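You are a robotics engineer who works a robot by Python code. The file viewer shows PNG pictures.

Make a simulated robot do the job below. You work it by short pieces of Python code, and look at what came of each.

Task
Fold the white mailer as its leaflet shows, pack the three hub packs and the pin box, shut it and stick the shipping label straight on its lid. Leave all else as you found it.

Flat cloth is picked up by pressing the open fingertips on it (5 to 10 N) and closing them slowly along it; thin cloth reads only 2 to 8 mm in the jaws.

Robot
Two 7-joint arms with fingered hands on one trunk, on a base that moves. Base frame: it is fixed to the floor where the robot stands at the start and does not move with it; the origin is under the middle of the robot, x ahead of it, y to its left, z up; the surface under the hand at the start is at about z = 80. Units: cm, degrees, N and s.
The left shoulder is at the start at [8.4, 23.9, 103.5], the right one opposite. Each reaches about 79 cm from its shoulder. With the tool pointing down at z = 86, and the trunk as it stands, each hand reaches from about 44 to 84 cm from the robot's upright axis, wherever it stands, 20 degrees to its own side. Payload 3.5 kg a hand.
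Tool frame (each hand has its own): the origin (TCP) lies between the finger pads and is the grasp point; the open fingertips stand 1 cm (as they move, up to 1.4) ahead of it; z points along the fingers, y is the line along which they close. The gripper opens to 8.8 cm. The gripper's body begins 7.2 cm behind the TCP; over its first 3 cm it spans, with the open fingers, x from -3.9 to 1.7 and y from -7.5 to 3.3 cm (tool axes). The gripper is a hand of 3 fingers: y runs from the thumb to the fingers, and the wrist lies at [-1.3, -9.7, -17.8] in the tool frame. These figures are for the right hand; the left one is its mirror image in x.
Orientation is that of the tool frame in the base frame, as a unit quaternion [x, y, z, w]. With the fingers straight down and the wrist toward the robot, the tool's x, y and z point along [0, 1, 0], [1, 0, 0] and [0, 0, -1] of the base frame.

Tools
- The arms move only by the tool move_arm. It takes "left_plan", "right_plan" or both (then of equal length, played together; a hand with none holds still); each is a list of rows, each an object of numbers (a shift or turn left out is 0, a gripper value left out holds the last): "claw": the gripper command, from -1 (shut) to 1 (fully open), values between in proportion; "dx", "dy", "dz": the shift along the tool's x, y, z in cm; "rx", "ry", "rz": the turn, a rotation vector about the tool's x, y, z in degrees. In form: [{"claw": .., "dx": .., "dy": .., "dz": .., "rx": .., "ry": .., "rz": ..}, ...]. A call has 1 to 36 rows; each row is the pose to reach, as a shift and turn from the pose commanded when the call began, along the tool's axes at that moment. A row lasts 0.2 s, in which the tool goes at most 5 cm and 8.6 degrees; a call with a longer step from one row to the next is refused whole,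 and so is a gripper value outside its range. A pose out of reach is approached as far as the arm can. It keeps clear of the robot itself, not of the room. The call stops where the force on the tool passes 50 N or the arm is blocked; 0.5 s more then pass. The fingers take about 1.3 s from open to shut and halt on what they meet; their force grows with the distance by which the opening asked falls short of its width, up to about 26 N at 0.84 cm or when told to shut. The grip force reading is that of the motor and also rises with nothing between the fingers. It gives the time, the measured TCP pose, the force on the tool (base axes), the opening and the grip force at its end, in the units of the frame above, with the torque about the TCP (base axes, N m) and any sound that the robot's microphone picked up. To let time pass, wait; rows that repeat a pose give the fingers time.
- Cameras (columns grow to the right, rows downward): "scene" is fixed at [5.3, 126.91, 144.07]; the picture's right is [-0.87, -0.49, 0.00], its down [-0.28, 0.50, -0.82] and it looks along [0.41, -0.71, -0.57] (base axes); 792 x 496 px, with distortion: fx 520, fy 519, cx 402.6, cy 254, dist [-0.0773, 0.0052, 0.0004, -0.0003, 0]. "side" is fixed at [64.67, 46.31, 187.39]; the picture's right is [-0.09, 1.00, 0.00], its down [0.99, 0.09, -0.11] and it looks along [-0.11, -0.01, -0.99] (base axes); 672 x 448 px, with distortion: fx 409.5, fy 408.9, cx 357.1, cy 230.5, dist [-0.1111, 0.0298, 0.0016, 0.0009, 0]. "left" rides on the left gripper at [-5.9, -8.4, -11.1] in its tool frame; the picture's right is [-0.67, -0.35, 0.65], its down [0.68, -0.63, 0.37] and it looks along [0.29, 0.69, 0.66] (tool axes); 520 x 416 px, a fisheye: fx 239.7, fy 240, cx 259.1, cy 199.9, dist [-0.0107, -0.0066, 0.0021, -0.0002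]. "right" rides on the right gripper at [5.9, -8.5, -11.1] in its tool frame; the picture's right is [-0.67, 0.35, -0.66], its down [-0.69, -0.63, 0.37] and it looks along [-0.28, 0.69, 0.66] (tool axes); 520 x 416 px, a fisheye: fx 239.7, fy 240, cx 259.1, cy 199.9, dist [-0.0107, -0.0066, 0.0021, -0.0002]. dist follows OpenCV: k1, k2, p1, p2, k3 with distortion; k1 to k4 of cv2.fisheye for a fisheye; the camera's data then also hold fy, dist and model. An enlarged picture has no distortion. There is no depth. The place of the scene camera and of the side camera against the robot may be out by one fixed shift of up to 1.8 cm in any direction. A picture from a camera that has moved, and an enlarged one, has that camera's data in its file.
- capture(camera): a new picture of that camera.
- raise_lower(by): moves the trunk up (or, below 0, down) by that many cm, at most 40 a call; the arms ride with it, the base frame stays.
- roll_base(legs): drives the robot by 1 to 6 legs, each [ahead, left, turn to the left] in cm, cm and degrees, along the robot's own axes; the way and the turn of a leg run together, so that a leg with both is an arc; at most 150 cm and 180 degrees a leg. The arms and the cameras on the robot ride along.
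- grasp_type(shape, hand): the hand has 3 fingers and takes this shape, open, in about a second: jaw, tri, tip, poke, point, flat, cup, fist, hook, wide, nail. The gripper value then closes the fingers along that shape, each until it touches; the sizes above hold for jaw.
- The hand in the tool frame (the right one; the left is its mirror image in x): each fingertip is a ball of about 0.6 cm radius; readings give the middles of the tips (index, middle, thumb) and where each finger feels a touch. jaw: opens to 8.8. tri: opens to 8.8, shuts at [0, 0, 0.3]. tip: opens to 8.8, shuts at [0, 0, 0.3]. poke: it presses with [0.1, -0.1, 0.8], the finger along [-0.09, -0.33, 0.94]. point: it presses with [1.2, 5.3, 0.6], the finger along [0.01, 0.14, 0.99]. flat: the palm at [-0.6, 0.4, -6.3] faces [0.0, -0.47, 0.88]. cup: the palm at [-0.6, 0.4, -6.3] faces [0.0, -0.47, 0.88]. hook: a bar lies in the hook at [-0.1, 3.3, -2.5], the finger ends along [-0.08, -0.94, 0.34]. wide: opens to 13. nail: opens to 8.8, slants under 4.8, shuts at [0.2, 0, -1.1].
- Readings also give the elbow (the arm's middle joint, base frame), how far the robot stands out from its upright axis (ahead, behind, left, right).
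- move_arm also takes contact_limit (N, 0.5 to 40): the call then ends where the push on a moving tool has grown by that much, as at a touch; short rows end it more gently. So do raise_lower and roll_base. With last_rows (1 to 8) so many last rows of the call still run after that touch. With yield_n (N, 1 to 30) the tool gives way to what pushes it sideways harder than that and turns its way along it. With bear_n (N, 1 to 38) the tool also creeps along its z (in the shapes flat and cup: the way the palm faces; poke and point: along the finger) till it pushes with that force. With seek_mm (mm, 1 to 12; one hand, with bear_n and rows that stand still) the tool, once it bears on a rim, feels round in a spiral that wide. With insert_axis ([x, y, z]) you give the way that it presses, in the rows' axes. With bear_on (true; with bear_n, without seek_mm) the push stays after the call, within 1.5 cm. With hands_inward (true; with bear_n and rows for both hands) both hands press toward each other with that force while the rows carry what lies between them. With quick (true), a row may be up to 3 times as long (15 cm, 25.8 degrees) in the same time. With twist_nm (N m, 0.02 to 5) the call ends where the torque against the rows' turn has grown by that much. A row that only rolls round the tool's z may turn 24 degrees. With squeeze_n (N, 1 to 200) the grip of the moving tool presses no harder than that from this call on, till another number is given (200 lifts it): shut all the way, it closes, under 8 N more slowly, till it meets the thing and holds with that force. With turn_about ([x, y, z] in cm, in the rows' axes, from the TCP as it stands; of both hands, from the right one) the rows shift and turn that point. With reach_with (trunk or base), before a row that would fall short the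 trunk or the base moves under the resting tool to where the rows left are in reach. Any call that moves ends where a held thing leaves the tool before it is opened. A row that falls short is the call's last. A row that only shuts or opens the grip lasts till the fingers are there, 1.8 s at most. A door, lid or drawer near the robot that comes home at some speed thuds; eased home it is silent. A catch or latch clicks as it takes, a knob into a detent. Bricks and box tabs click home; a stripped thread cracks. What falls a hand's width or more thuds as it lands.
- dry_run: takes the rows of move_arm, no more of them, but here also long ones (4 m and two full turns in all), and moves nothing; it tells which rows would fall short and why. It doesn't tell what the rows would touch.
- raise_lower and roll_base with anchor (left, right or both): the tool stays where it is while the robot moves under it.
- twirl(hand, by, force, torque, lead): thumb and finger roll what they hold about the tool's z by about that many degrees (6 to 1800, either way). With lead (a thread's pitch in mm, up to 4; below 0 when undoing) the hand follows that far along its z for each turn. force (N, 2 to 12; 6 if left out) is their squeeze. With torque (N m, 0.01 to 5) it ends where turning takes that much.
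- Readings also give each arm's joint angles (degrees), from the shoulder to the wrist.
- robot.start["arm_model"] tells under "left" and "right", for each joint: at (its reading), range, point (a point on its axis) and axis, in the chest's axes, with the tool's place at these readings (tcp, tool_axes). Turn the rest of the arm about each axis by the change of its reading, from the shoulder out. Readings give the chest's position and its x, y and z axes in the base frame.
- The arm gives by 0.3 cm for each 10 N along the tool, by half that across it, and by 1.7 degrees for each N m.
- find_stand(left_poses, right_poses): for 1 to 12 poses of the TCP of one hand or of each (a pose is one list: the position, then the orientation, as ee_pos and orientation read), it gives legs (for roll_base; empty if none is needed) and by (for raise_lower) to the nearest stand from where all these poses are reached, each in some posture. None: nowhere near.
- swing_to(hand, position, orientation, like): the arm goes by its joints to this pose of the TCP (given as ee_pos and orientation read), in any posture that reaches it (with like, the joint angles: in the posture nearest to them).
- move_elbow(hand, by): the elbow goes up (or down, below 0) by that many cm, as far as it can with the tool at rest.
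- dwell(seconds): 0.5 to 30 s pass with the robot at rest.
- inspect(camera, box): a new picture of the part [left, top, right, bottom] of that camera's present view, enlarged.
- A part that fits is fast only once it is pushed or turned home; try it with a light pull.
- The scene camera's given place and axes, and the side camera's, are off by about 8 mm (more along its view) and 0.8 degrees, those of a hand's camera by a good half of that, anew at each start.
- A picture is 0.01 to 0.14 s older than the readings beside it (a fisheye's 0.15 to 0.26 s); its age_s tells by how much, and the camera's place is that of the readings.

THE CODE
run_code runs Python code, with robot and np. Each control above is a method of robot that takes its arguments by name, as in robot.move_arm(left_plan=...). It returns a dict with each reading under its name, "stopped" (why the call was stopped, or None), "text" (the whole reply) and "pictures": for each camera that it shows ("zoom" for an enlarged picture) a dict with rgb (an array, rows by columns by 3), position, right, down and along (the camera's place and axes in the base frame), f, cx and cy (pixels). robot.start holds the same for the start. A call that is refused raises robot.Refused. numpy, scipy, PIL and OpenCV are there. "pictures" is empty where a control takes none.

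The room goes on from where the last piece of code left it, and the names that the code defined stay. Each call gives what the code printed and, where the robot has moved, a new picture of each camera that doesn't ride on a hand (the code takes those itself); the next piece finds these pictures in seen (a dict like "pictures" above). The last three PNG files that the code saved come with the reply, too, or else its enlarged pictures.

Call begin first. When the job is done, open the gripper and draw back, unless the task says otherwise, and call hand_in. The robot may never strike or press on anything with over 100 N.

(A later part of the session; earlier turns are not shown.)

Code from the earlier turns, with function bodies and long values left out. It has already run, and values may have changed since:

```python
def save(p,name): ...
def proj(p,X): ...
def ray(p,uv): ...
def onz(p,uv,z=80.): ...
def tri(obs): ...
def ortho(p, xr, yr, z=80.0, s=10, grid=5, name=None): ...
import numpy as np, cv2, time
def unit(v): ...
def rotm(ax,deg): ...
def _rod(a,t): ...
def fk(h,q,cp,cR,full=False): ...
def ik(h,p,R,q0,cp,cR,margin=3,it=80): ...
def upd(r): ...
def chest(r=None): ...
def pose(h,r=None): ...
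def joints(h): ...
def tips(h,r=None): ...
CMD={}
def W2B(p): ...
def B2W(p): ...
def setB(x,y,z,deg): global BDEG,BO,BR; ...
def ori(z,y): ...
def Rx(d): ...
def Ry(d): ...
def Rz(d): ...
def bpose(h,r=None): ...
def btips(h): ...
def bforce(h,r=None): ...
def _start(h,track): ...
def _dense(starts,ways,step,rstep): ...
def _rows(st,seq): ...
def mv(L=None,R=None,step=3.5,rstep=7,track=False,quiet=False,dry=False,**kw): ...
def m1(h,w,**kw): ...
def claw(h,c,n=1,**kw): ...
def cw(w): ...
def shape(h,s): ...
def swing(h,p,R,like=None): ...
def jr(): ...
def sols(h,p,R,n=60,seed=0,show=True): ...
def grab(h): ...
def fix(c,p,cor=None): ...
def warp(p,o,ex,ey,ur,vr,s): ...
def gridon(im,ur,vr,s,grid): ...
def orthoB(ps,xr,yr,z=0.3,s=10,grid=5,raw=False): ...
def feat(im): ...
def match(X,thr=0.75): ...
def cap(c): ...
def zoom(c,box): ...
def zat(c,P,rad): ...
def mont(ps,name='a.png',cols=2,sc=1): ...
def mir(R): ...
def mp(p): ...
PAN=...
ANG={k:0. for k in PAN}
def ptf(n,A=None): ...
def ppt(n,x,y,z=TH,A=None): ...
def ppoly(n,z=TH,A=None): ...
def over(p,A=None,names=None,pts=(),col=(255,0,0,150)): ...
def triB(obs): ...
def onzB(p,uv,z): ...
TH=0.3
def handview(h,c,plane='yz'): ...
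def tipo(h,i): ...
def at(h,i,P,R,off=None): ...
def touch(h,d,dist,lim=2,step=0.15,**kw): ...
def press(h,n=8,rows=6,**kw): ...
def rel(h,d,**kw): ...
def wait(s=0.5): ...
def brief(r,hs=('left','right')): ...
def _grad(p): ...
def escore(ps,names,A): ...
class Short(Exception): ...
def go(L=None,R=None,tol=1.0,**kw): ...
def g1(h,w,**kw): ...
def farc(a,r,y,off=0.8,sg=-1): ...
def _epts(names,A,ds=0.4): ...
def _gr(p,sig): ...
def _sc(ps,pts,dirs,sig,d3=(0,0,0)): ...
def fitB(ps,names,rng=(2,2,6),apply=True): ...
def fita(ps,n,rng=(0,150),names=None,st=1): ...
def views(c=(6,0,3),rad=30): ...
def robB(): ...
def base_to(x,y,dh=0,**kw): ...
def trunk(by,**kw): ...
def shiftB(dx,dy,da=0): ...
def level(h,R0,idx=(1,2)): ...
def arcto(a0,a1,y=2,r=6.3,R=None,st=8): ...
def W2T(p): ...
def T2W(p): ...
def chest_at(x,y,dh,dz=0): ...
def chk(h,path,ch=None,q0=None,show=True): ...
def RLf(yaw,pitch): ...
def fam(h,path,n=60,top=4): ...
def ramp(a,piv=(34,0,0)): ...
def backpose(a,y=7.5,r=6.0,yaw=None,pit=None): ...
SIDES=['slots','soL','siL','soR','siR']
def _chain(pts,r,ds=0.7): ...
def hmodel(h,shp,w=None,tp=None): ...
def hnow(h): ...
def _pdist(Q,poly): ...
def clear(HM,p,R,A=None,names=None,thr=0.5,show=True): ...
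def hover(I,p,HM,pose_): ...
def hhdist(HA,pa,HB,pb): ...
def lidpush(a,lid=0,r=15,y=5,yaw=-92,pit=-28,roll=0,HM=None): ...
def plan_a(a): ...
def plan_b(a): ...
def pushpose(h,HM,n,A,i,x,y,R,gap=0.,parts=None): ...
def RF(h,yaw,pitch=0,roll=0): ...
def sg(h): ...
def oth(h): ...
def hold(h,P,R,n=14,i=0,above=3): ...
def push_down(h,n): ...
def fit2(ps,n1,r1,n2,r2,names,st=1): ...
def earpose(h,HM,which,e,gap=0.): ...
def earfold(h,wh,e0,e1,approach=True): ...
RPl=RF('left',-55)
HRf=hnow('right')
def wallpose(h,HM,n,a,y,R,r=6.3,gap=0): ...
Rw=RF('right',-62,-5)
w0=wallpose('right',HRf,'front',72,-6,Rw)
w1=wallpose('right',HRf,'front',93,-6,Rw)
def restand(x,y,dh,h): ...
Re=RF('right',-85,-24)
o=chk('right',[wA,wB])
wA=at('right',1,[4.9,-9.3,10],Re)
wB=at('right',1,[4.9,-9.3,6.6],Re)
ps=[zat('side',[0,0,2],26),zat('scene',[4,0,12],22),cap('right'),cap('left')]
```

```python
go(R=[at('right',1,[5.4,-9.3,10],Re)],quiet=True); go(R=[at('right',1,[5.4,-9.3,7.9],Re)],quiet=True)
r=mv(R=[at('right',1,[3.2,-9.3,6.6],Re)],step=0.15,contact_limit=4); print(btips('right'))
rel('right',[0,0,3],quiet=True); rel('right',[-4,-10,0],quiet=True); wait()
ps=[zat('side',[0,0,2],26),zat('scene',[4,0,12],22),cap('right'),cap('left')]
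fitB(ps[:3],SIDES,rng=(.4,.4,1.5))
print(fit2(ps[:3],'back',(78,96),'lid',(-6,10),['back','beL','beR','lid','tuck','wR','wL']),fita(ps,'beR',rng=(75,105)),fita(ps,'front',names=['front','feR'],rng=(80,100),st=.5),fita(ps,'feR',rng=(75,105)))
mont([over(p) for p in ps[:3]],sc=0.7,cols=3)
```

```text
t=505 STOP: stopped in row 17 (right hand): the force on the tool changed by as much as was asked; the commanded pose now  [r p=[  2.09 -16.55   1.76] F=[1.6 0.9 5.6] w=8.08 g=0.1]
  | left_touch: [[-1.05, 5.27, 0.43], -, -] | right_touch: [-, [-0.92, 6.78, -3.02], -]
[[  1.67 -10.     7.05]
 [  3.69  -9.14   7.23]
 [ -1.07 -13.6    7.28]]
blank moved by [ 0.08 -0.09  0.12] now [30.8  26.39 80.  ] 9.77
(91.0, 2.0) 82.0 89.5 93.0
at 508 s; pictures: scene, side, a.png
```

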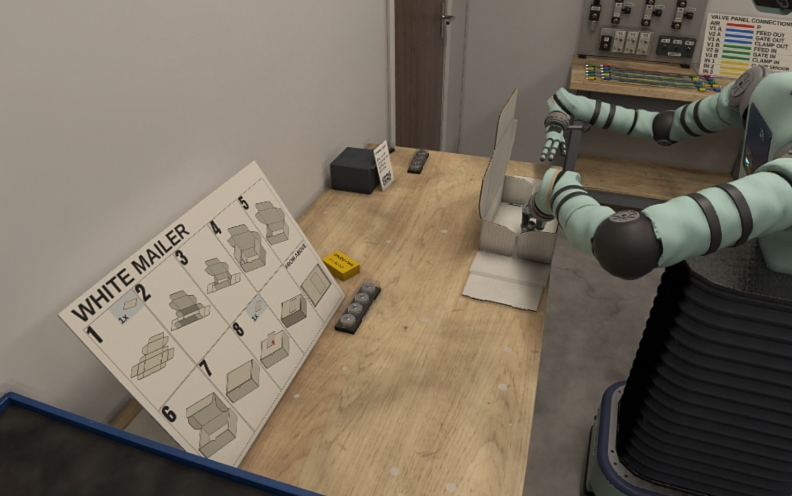

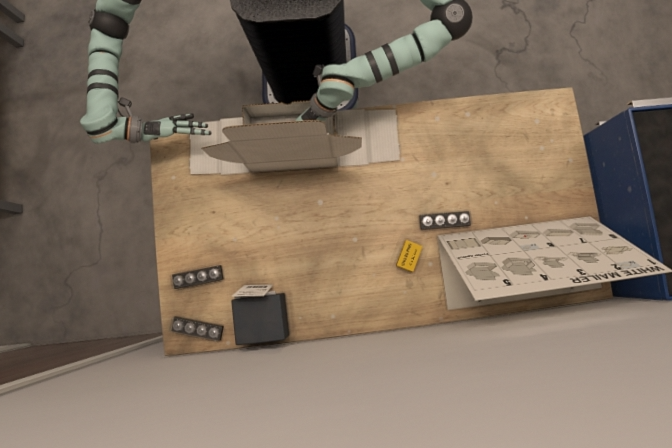

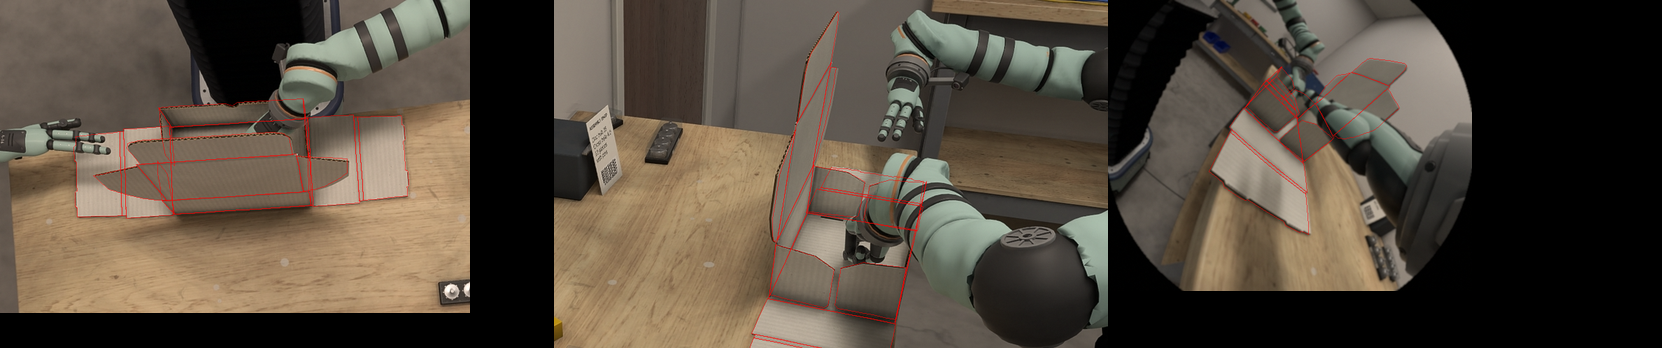

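```python
Rn=RF('right',-55,-15)
go(R=[at('right',1,[2,-16,14],Rn),at('right',1,[4.5,-9.5,13],Rn)],quiet=True)
print(ppt('lid',7.65+13,-9.5),hhdist(HRf,bpose('right'),hnow('left'),bpose('left')))
x86=ppt('lid',7.65+13,-9.5,TH,{**ANG,'back':85,'lid':1})[0]-0.6; print(x86)
go(R=[at('right',1,[x86,-9.5,13],Rn)],step=0.4,quiet=True)
go(R=[at('right',1,[3,-12,13],Rn),at('right',1,[2,-20,10],Rn)],quiet=True); wait()
ps=[zat('side',[0,0,2],26),zat('scene',[4,0,12],22),cap('right'),cap('left')]
print(fit2(ps[:3],'back',(78,96),'lid',(-6,10),['back','beL','beR','lid','tuck','wR','wL']),fita(ps,'beR',rng=(75,105)))
w,_=earpose('right',HRf,'b',70); go(R=[(w[0]+[0,-2,0],w[1]),w],quiet=True)
go(R=[earpose('right',HRf,'b',e)[0] for e in(80,90,94)],step=0.4,quiet=True); go(R=[(w[0]+[0,-5,2],w[1])],quiet=True); wait()
ps=[zat('side',[0,0,2],26),zat('scene',[4,0,12],22),cap('right'),cap('left')]
print(fit2(ps[:3],'back',(78,96),'lid',(-6,10),['back','beL','beR','lid','tuck','wR','wL']),fita(ps,'beR',rng=(75,105)))
mont([over(p) for p in ps[:3]],sc=0.7,cols=3)
```

```text
[ 7.14 -9.5  13.14] (11.4, np.str_('index'), np.str_('index'))
7.9420438859120335
(85.0, 0.0) 84.0
(85.0, 0.0) 90.0
at 519 s; pictures: scene, side, a.png
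```

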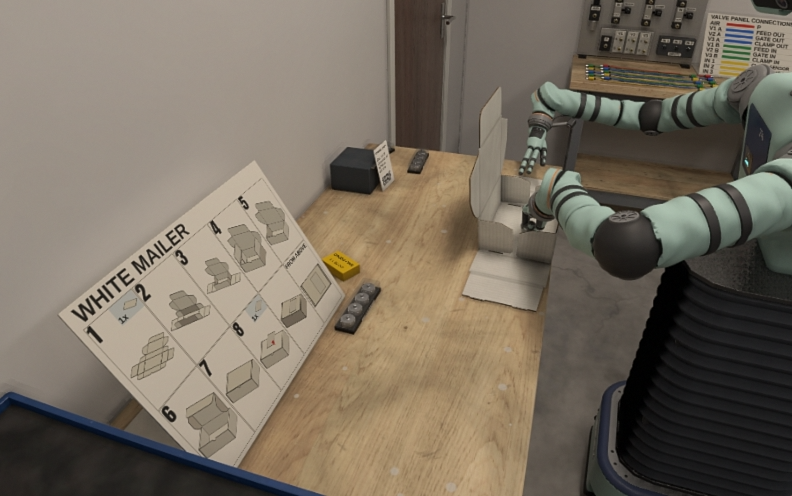

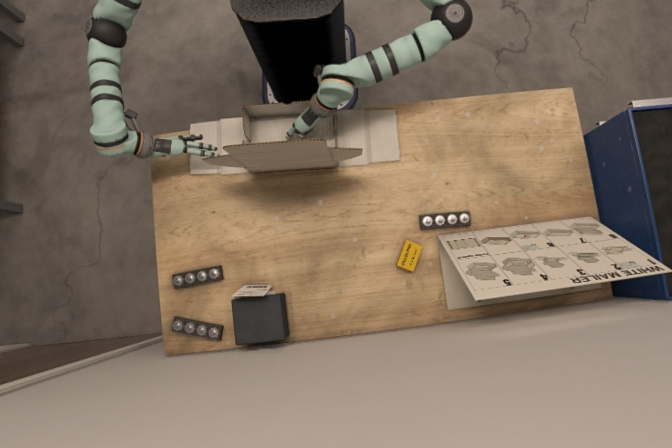

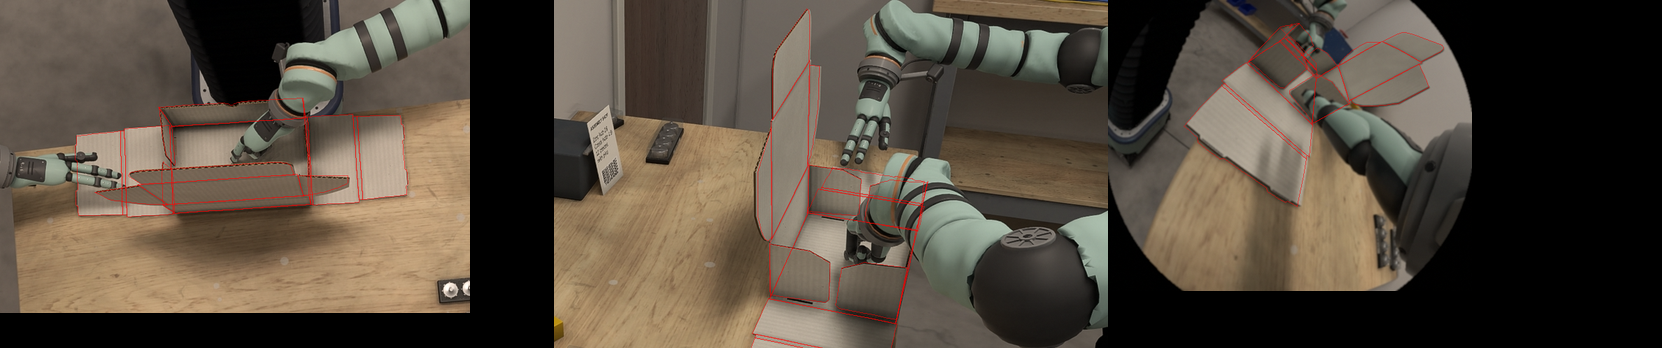

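```python
def edge_x(y):
    a=W2T(B2W([0,y,0]))[0]; b=W2T(B2W([1,y,0]))[0]; return -a/(b-a)
print(edge_x(-26),edge_x(0),edge_x(26))
def sidepose(h,HM,a1,a2=0,a3=0,x=-4.3,r=13,yaw=None,pit=None):
    s=sg(h); U=h[0].upper(); A={**ANG,'so'+U:a1,'st'+U:a2,'si'+U:a3}
    R=RF(h,np.interp(a1,[10,50,90],[-35,-55,-70]) if yaw is None else yaw,np.interp(a1,[10,90],[-20,-20]) if pit is None else pit)
    return pushpose(h,HM,'si'+U,A,1,x,s*(11.85+r),R),A
R0_=RF('right',-35,-20)
pre=[at('right',1,P,R0_) for P in([-11,-27,6],[-10,-26.5,-1.3],[edge_x(-25.5)-0.85,-25.5,-1.3],[edge_x(-25.5)-0.85,-25.5,1.2])]
for w in pre: clear(HRf,*w,ANG,thr=0.6,names=['siR','soR'])
path=[]
for a_ in(14,25,40,55,70,85):
    w,A=sidepose('right',HRf,a_); path.append(w); print(a_,(w[0]+w[1]@tipo('right',1)).round(1),end=''); clear(HRf,*w,A,thr=1.0)
o=chk('right',pre+path[::2]+path[-1:])
```

```text
-5.507751386349313 -6.939948989232285 -8.372146592115259
    
    table:middle -1.9
    siR:middle 0.0, table:middle -1.9
    siR:middle 0.3, table:middle 0.6
14 [ -4.3 -24.9   1.5]    siR:middle 0.0, table:middle 0.9
25 [ -4.3 -24.3   4.2]    siR:index 0.0
40 [ -4.3 -22.6   7.6]    siR:index 0.0
55 [ -4.3 -20.2  10.2]    siR:index 0.0
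70 [ -4.3 -17.1  12.1]    siR:index 0.0
85 [ -4.3 -13.8  13. ]    siR:middle 0.0
  e=0.0 mg=11 [-24.  48.  14. 133.  87. -49. -16.] elbow [-58. -46.  14.] wrist [-30. -40.  15.]
  e=0.0 mg=22 [-19.  41.   5. 122.  85. -45. -29.] elbow [-57. -44.  10.] wrist [-29. -40.   8.]
  e=0.0 mg=25 [-12.  41.   2. 119.  81. -47. -23.] elbow [-53. -44.   9.] wrist [-25. -39.   8.]
  e=0.0 mg=22 [-12.  43.   4. 122.  81. -49. -18.] elbow [-53. -44.  10.] wrist [-25. -39.  10.]
  e=0.0 mg=25 [ -7.  45.   2. 119.  83. -51. -18.] elbow [-51. -45.  10.] wrist [-22. -39.  10.]
  e=0.0 mg=25 [  0.  56.   3. 119. 103. -58. -22.] elbow [-46. -49.  14.] wrist [-19. -40.  16.]
  e=0.0 mg=26 [ 14.  61.  -4. 118. 114. -65. -21.] elbow [-40. -50.  16.] wrist [-15. -38.  21.]
  e=0.0 mg=27 [ 21.  60.  -9. 117. 116. -68. -21.] elbow [-37. -49.  16.] wrist [-13. -35.  22.]
at 519 s; pictures: none, as the robot has not moved
```

```python
go(R=[at('right',1,[-4,-26,10],RF('right',-60,-15)),pre[0],pre[1]],quiet=True)
go(R=[pre[2]],step=0.5,contact_limit=4); go(R=[pre[3]],step=0.5,contact_limit=5)
go(R=path[:3],step=0.8,rstep=3); wait(); print(bforce('right'))
ps=[zat('side',[0,-14,4],18),zat('scene',[0,-14,6],16),cap('right'),cap('left')]
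print(fit2(ps[:3],'soR',(28,50),'stR',(-4,14),['soR','siR'])); o=[over(ps[0]),over(ps[2])]
go(R=path[3:],step=0.8,rstep=3); wait(); print(bforce('right'))
ps=[zat('side',[0,-14,4],18),zat('scene',[0,-14,6],16),cap('right'),cap('left')]
print(fit2(ps,'soR',(70,92),'stR',(-4,24),['soR','siR']))
mont(o+[over(p) for p in ps],cols=3,sc=0.75)
```

```text
t=524 STOP: stopped in row 8 (right hand): the force on the tool changed by as much as was asked; the commanded pose now l [r p=[-13.25 -29.39  -6.08] F=[-0.8 -0.5  0.8] w=8.08 g=0.0]
  | left_touch: [[-1.2, 5.22, 0.4], -, -] | right_touch: [-, [-1.22, 9.65, -1.55], -]
t=526 [r p=[-13.41 -29.34  -3.34] F=[-0.4 -0.3 -0.6] w=8.08 g=0.2]
  | left_touch: [[-1.22, 5.33, 0.54], -, -] | right_touch: [-, [-0.87, 8.85, -2.81], -]
t=529 [r p=[-10.05 -28.04   2.96] F=[ 0.4 -1.  -1. ] w=8.08 g=0.1]
  | left_touch: [[-1.18, 5.37, 0.27], -, -] | right_touch: [-, [-0.58, 9.37, -2.34], -]
[-0.06  0.21 -1.3 ]
(31.0, 14.0)
t=532 [r p=[ -7.94 -20.74   8.39] F=[ 0.7 -1.6  0. ] w=8.08 g=0.2]
  | left_touch: [[-1.06, 5.2, 0.4], -, -] | right_touch: [-, [-0.63, 9.52, -1.63], -]
[0.43 0.74 0.  ]
(88.0, 1.0)
at 533 s; pictures: scene, side, a.png
```

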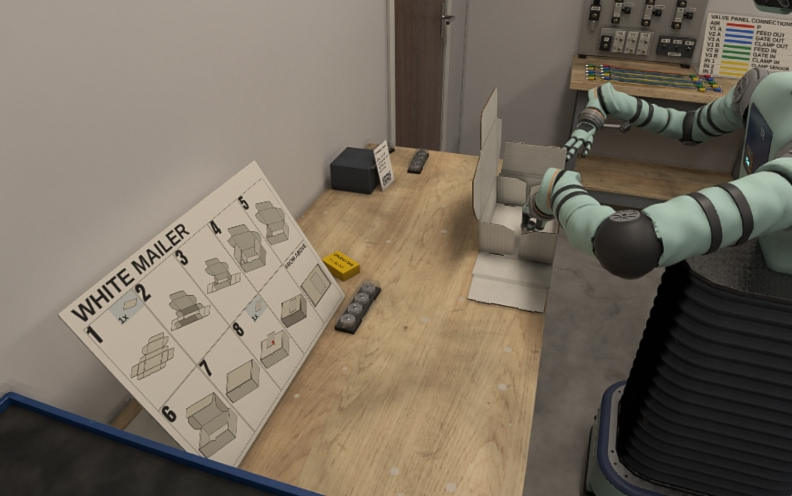

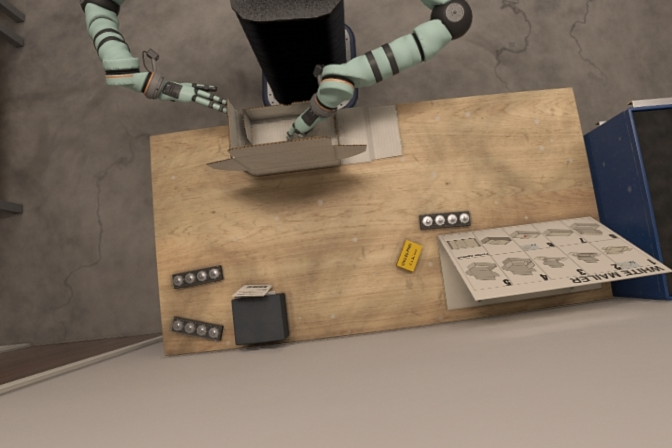

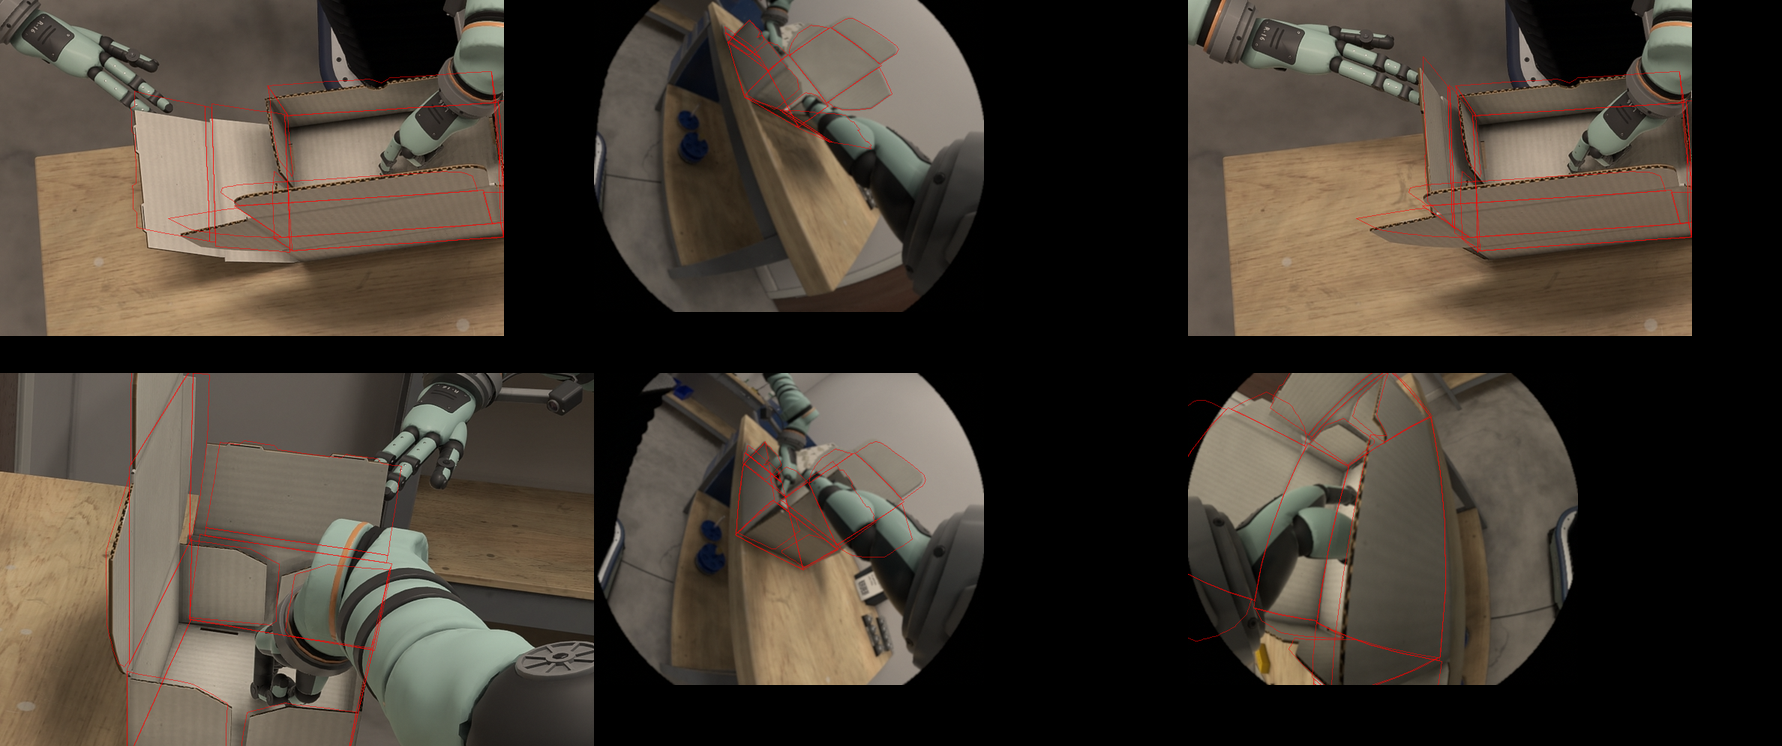

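```python
p,R=bpose('right'); go(R=[(p+[0,-5,-1.5],R),(p+[-2,-12,2],R)],step=1.2,quiet=True); wait()
ps=[zat('side',[0,-2,4],27),zat('scene',[2,-2,10],22),cap('right'),cap('left')]
STAT=['soL','siL','front','lid','tuck','wL','wR','feL','beL']
fitB(ps[:3],STAT,rng=(1.2,1.2,6))
ps2=[zat('side',[0,-14,4],16),zat('scene',[0,-14,6],14),ps[2]]
ANG['siR']=0
print(fit2(ps2,'soR',(30,75),'stR',(-4,40),['soR','siR'],st=1.5))
print(fit2(ps[:3],'back',(78,96),'lid',(-6,10),['back','beL','beR','lid','tuck','wR','wL']),fita(ps2,'beR',rng=(75,105)),fita(ps2,'feR',rng=(75,105)))
mont([over(p) for p in ps[:2]+ps2[::2]])
```

```text
blank moved by [0.25 0.22 2.92] now [31.01 26.65 80.  ] 12.69
(40.5, 18.5)
(84.0, 2.0) 93.0 94.0
at 536 s; pictures: scene, side, a.png
```

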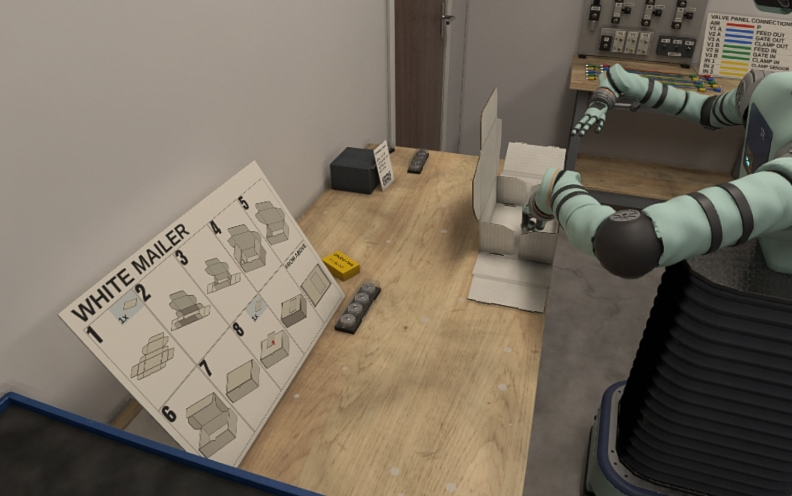

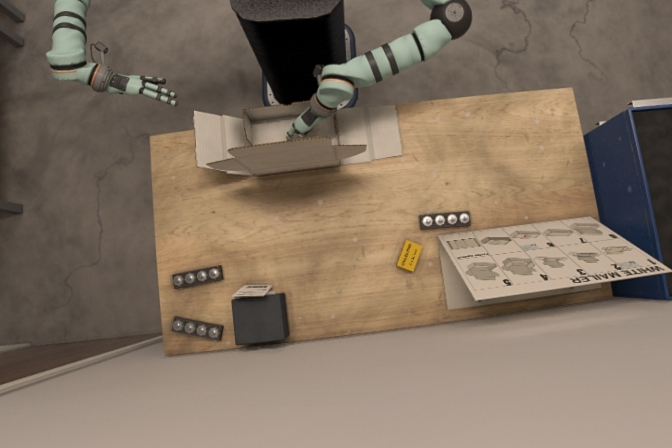

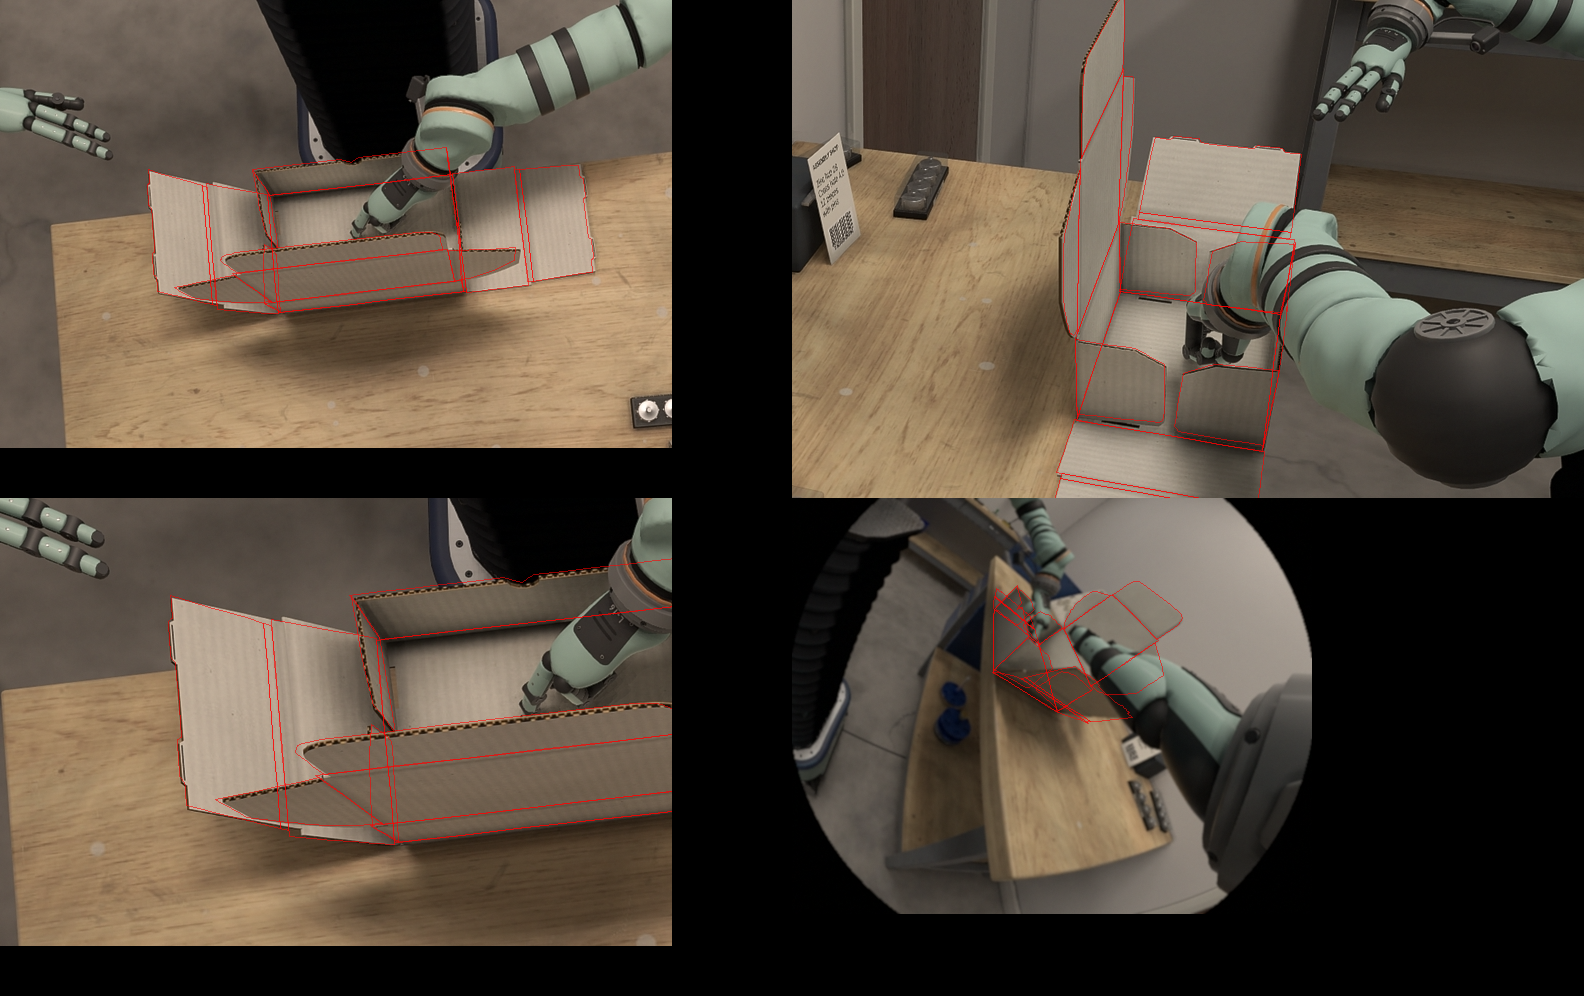

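```python
ANG.update(soR=48,stR=2,siR=2)
lib=r'''
def rollpose(h,a1,phi,rho=5.0,zt=None,roll=55,w=8.8,x0=-0.4,tgap=0.1,split=0.5):
    s=sg(h); U=h[0].upper(); A={**ANG,'so'+U:a1,'st'+U:phi*split,'si'+U:phi*(1-split)}; n='si'+U
    F=ppt(n,x0,s*(20.4+rho),-0.56,A); F[1]*=s
    if zt is not None:
        T=np.array([x0,12.0+0.55+tgap,zt]); d=F-T; roll=np.degrees(np.arctan2(d[2],-d[1])); w=min(8.8,np.hypot(d[1],d[2])-1.15)
    R=RF(h,-90,0,-roll); F[1]*=s; HM=hmodel(h,'jaw',w)
    p=F-R@np.array([0,w/2+0.57,0.25])
    H=HM[0][np.isin(HM[1],['index','middle'])]; Rp,t=ptf(n,A); X0=(H[:,:3]@R.T+p-t)@Rp
    for d in np.arange(0,4,0.03):
        dist,ins,dz=_pdist(X0-[0,0,d],PAN[n][3])
        if (dist-H[:,3]).min()>=-0.03 and not (ins&(dz>0)).any(): break
    return (p-Rp[:,2]*d,R,cw(w)),A,HM,(round(roll),round(w,1),round(d,2))
ROLL=[dict(a1=48,phi=4),dict(a1=60,phi=8),dict(a1=75,phi=12),dict(a1=88,phi=16),dict(a1=90,phi=30,roll=55),dict(a1=90,phi=45,roll=52),
 dict(a1=90,phi=60,zt=4.6),dict(a1=90,phi=75,zt=4.8),dict(a1=90,phi=90,zt=5.0),dict(a1=90,phi=105,zt=5.0),dict(a1=90,phi=120,zt=4.7),dict(a1=90,phi=135,zt=4.2),dict(a1=90,phi=150,zt=3.6),dict(a1=90,phi=162,zt=3.2),dict(a1=90,phi=172,zt=3.0)]
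'''
open('lib14.py','w').write(lib); exec(lib)
HLp=hnow('left'); wh=at('left',0,[0,3,0.8],RPl); path=[]
for k in ROLL:
    w,A,HM,inf=rollpose('right',**k); path.append(w); print(k,inf,w[0].round(1),hhdist(HM,w,HLp,wh)[0],end=''); clear(HM,w[0],w[1],A,thr=0.6)
ch=chest_at(-45,-3,0); chk('right',path[::3],ch,q0=[40,60,-30,100,120,-70,-30]); chk('left',[wh],ch);
```

```text
{'a1': 48, 'phi': 4} (55, 8.8, np.float64(0.15)) [ -0.4 -24.4   6. ] 24.6    siR:middle -0.0
{'a1': 60, 'phi': 8} (55, 8.8, np.float64(0.03)) [ -0.4 -21.7   8. ] 22.6    siR:middle -0.0
{'a1': 75, 'phi': 12} (55, 8.8, np.float64(0.03)) [ -0.4 -18.    9.5] 19.8    siR:middle -0.0
{'a1': 88, 'phi': 16} (55, 8.8, np.float64(0.03)) [ -0.4 -14.6   9.8] 16.9    siR:middle -0.0
{'a1': 90, 'phi': 30, 'roll': 55} (55, 8.8, np.float64(0.03)) [ -0.4 -12.9   9.4] 15.1    siR:middle -0.0
{'a1': 90, 'phi': 45, 'roll': 52} (52, 8.8, np.float64(0.0)) [ -0.4 -11.8   8.9] 13.7    siR:middle -0.0
{'a1': 90, 'phi': 60, 'zt': 4.6} (54, np.float64(7.6), np.float64(0.0)) [ -0.4 -10.3   8.3] 12.4    soR:thumb 0.3, siR:middle -0.0
{'a1': 90, 'phi': 75, 'zt': 4.8} (44, np.float64(7.1), np.float64(0.0)) [-0.4 -9.9  7.8] 11.2    soR:thumb 0.2, siR:middle -0.0
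{'a1': 90, 'phi': 90, 'zt': 5.0} (34, np.float64(6.4), np.float64(0.0)) [-0.4 -9.6  7.3] 10.2    soR:thumb 0.2, siR:middle -0.0
{'a1': 90, 'phi': 105, 'zt': 5.0} (24, np.float64(5.8), np.float64(0.0)) [-0.4 -9.6  6.6] 9.6    soR:thumb 0.2, siR:middle -0.0
{'a1': 90, 'phi': 120, 'zt': 4.7} (16, np.float64(5.2), np.float64(0.0)) [-0.4 -9.7  5.8] 9.5    soR:thumb 0.1, siR:middle -0.0
{'a1': 90, 'phi': 135, 'zt': 4.2} (11, np.float64(4.4), np.float64(0.0)) [-0.4 -9.9  5. ] 9.6    soR:thumb 0.1, siR:middle -0.0
{'a1': 90, 'phi': 150, 'zt': 3.6} (8, np.float64(3.5), np.float64(0.03)) [ -0.4 -10.4   4.2] 10.0    soR:thumb 0.1, siR:index -0.0
{'a1': 90, 'phi': 162, 'zt': 3.2} (6, np.float64(2.6), np.float64(0.03)) [ -0.4 -10.8   3.6] 10.6    soR:thumb 0.1, siR:index -0.0
{'a1': 90, 'phi': 172, 'zt': 3.0} (4, np.float64(1.8), np.float64(0.03)) [ -0.4 -11.2   3.4] 11.0    feR:index 0.5, soR:thumb 0.1, siR:index -0.0
  e=0.0 mg=3 [  24.   37.   -2.   83.  161. -103.  -53.] elbow [-28. -45.   8.] wrist [  1. -44.   8.]
  e=0.0 mg=19 [ 26.  30.  -7.  96. 145. -87. -48.] elbow [-26. -41.   6.] wrist [  1. -35.  12.]
  e=0.0 mg=26 [ 27.  25. -10.  96. 138. -83. -49.] elbow [-26. -39.   5.] wrist [  1. -30.  11.]
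  e=0.0 mg=38 [ 39.  37. -24. 106. 115. -80. -25.] elbow [-21. -43.  11.] wrist [  1. -26.  19.]
  e=0.0 mg=38 [ 46.  40. -34. 106. 107. -85. -13.] elbow [-18. -43.  13.] wrist [  1. -22.  21.]
  e=0.0 mg=21 [ 66.  66. -75. 123.  67. -48.  40.] elbow [-17.  42.  26.] wrist [-7. 17. 19.]
at 536 s; pictures: none, as the robot has not moved
```

```python
rel('right',[-6,-4,10],quiet=True); shape('right','jaw'); claw('right',1)
rel('left',[0,0,1.5],quiet=True); go(L=[at('left',0,[0,3,2.2],RPl)],quiet=True)
base_to(-45,-3,0,anchor='left'); print(bpose('right')[0])
hold('left',[0,3,0],RPl,18,above=1.5)
def rp(h,**k): return rollpose(h,**k)[0]
path=[rp('right',**k) for k in ROLL]
wS=(np.array([-8,-38,22.]),RF('right',-90,0,-35)); wA=(path[0][0]+[0,-4,1.5],path[0][1])
qs=fam('right',[wS,wA]+path[::2],top=5); jr()
```

```text
robot at [-45.2   -3.73   0.01]
[ -8.5  -40.75  20.45]
hold left F [-0.1  5.8 18.6] tip [-0.07  2.89  0.63]
  e=0.0 mg=38 [ 15.  65.  21.  99. -81. 117.  78.] [-33. -55.  19.]
  e=0.0 mg=37 [  3.  93.   6.  98. -45.  96.  62.] [-35. -58.  32.]
  e=0.0 mg=8 [ 100.  110. -109.  102.  -29.   93.   44.] [-34. -56.  41.]
  e=0.0 mg=3 [  27.   45.   34.  100. -117.  149.   72.] [-27. -49.  12.]
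  e=0.0 mg=3 [  71.  110.  -79.  102. -152.  -93.  -80.] [-34. -56.  40.]
left [ 63.3  66.1 -73.2 123.7  64.4 -47.   40.1] elbow [-17.24  42.38  25.54]
right [ -6.3  73.3  35.  111.2 156.3 -93.6 -26.1] elbow [-40.02 -57.07  23.38]
at 555 s; pictures: scene, side
```

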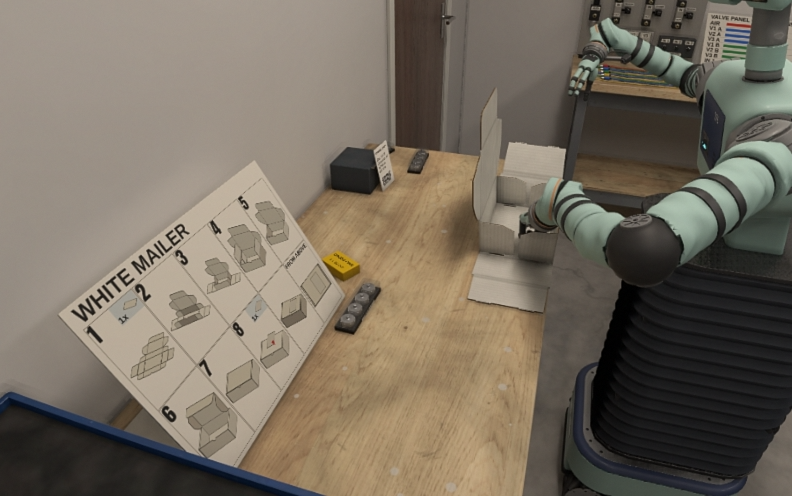

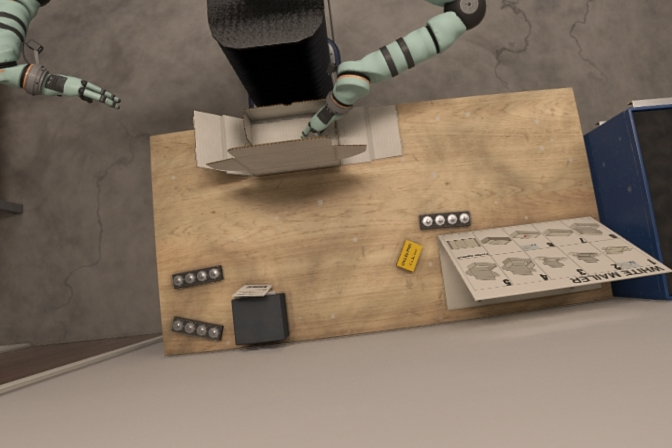

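```python
lib=r'''
def relax(h,n):
    p,R=CMD[h] if CMD.get(h) is not None else pose(h); cmd=W2B(p); R=BR.T@R
    for k in range(5):
        f=bforce(h,wait(0.6))
        if np.hypot(f[0],f[1])<1.6 and abs(f[2]-n)<0.2*n: break
        cmd=cmd+np.clip([f[0]/35,f[1]/35,(f[2]-n)/35],-.25,.25); m1(h,(cmd.copy(),R),track=True,quiet=True)
    print('relaxed',h,bforce(h).round(1))
'''
open('lib15.py','w').write(lib); exec(lib)
swing('right',[-8.5,-42,23],RF('right',-90,0,-25),like=[30,85,-20,100,-55,95,65]); jr()
relax('left',18)
ps=[zat('side',[0,-2,4],27),zat('scene',[2,-2,10],22),cap('right')]; fitB(ps,STAT,rng=(.8,.8,3))
path=[rp('right',**k) for k in ROLL]; wA=(path[0][0]+[0,-4,1.5],path[0][1])
go(R=[(wA[0]+[0,-2,8],wA[1]),wA],quiet=True); jr()
go(R=path[:4],step=0.7,rstep=3); wait(); print(bforce('right'))
ANG.update(soR=88,stR=8,siR=8)
def sideviews(h): 
    s=sg(h); return [zat('side',[0,10*s,6],14),zat('scene',[0,10*s,8],12),cap(h),cap(oth(h))]
ps=sideviews('right'); o=[over(ps[0]),over(ps[1])]
go(R=path[4:7],step=0.6,rstep=3); wait(); print(bforce('right'))
ANG.update(soR=90,stR=30,siR=30); ps=sideviews('right')
mont(o+[over(p) for p in ps],cols=2,sc=0.85)
```

```text
t=561 [r p=[ -8.5  -41.98  23.  ] F=[-0.3 -0.  -1. ] w=8.06 g=0.1]
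  | left_touch: [[-1.27, 5.68, 0.36], -, -]
left [ 63.7  66.3 -73.4 123.8  64.4 -47.   40.3] elbow [-17.39  42.7   25.74]
right [ 14.4 118.9 -24.8  96.1 -29.   98.8  39.8] elbow [-34.65 -54.35  44.31]
relaxed left [ 0.9  1.2 15. ]
blank moved by [ 0.01 -0.02  0.07] now [31.02 26.63 80.  ] 12.77
left [ 63.7  66.2 -73.4 123.9  64.4 -47.1  40.4] elbow [-17.35  42.74  25.74]
right [ 31.5  63.  -32.9  79.8 -45.3  92.5  47.5] elbow [-26.41 -52.75  18.14]
t=572 [r p=[ -0.42 -14.76  10.15] F=[-0.2 -0.6 -0.7] w=8.06 g=0.1]
  | left_touch: [[-1.22, 5.57, 0.39], -, -] | right_touch: [-, [-0.62, 5.2, 1.02], -]
[ 0.36 -0.7   0.  ]
t=576 [r p=[ -0.32 -10.08   8.25] F=[-0.1 -1.9  1.6] w=7.65 g=0.0]
  | left_touch: [[-1.31, 5.79, 0.41], -, -] | right_touch: [-, [-0.76, 4.35, 1.0], -]
[ 0.   -2.26  1.8 ]
at 576 s; pictures: scene, side, a.png
```

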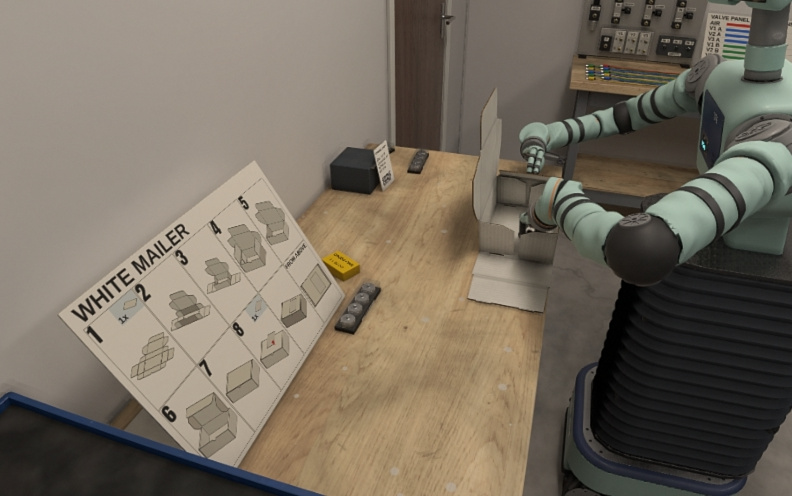

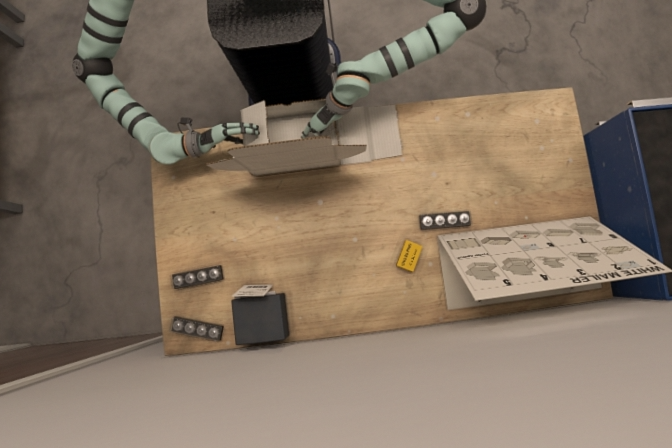

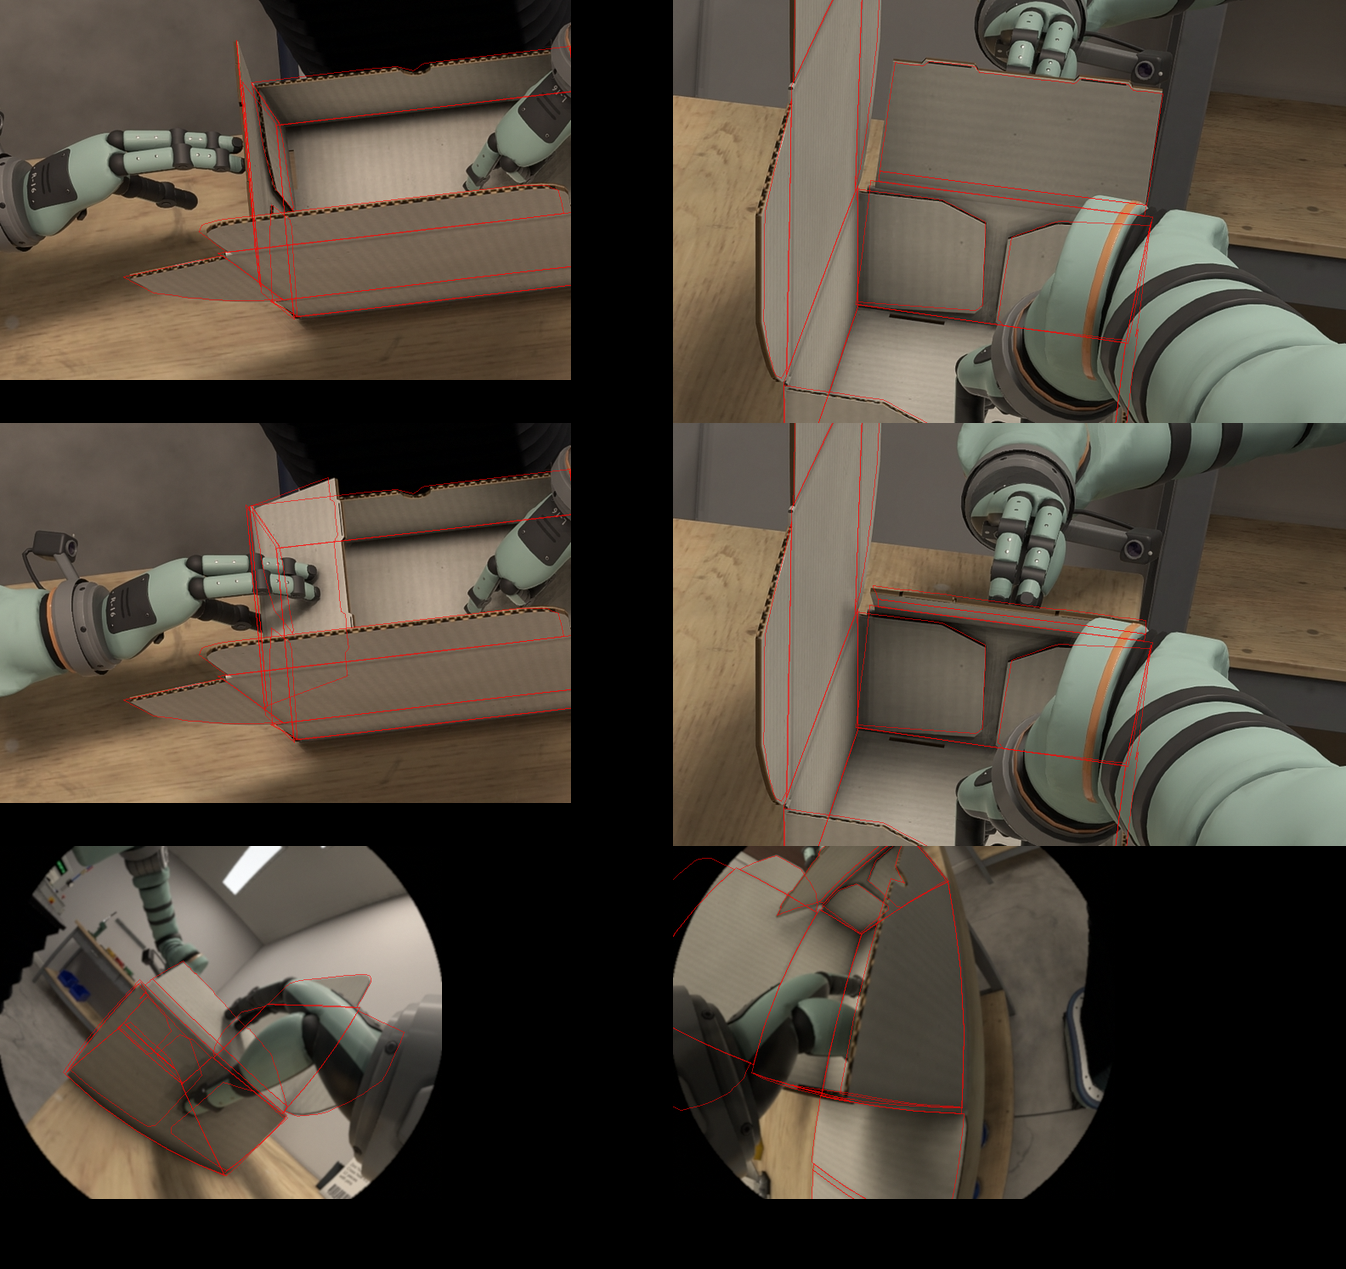

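```python
for w in path[7:12]:
    r=go(R=[w],step=0.6,rstep=3,quiet=True); print(bforce('right'),r['right_width'],r['right_finger_force'],r.get('right_touch'))
wait(); ANG.update(soR=90,stR=67,siR=68); ps=sideviews('right')
mont([over(p) for p in ps[:3]]+[ps[1]],cols=2,sc=0.85)
```

```text
[-0.62 -1.4   1.7 ] 6.9 4.7 [[0.46, 3.49, 0.77], [-0.87, 3.96, 0.98], [-0.03, -3.26, 0.8]]
[ 0.36 -0.7   1.6 ] 6.21 1.9 [[0.44, 3.19, 0.67], [-0.98, 3.48, 1.03], None]
t=580 STOP: stopped in row 2 (right hand): the held thing left the tool; the commanded pose is now the measured one [r p=[-0.29 -9.73  7.2 ] F=[0.  0.1 2. ] w=6.05 g=0.1]
  | left_touch: [[-1.25, 5.03, 0.59], -, -] | right_touch: [[0.55, 3.33, 0.83], [-0.92, 3.49, 0.97], -]
[0.02 0.1  2.  ] 6.05 0.1 [[0.55, 3.33, 0.83], [-0.92, 3.49, 0.97], None]
[ 0.88 -0.2   3.  ] 4.61 0.9 [[0.47, 2.47, 0.74], [-1.09, 2.7, 0.99], [0.01, -2.42, 0.43]]
[-0.04  0.73  2.7 ] 3.98 1.4 [[0.56, 2.2, 0.6], [-0.82, 2.18, 0.54], [0.04, -1.96, 0.4]]
at 583 s; pictures: scene, side, a.png
```

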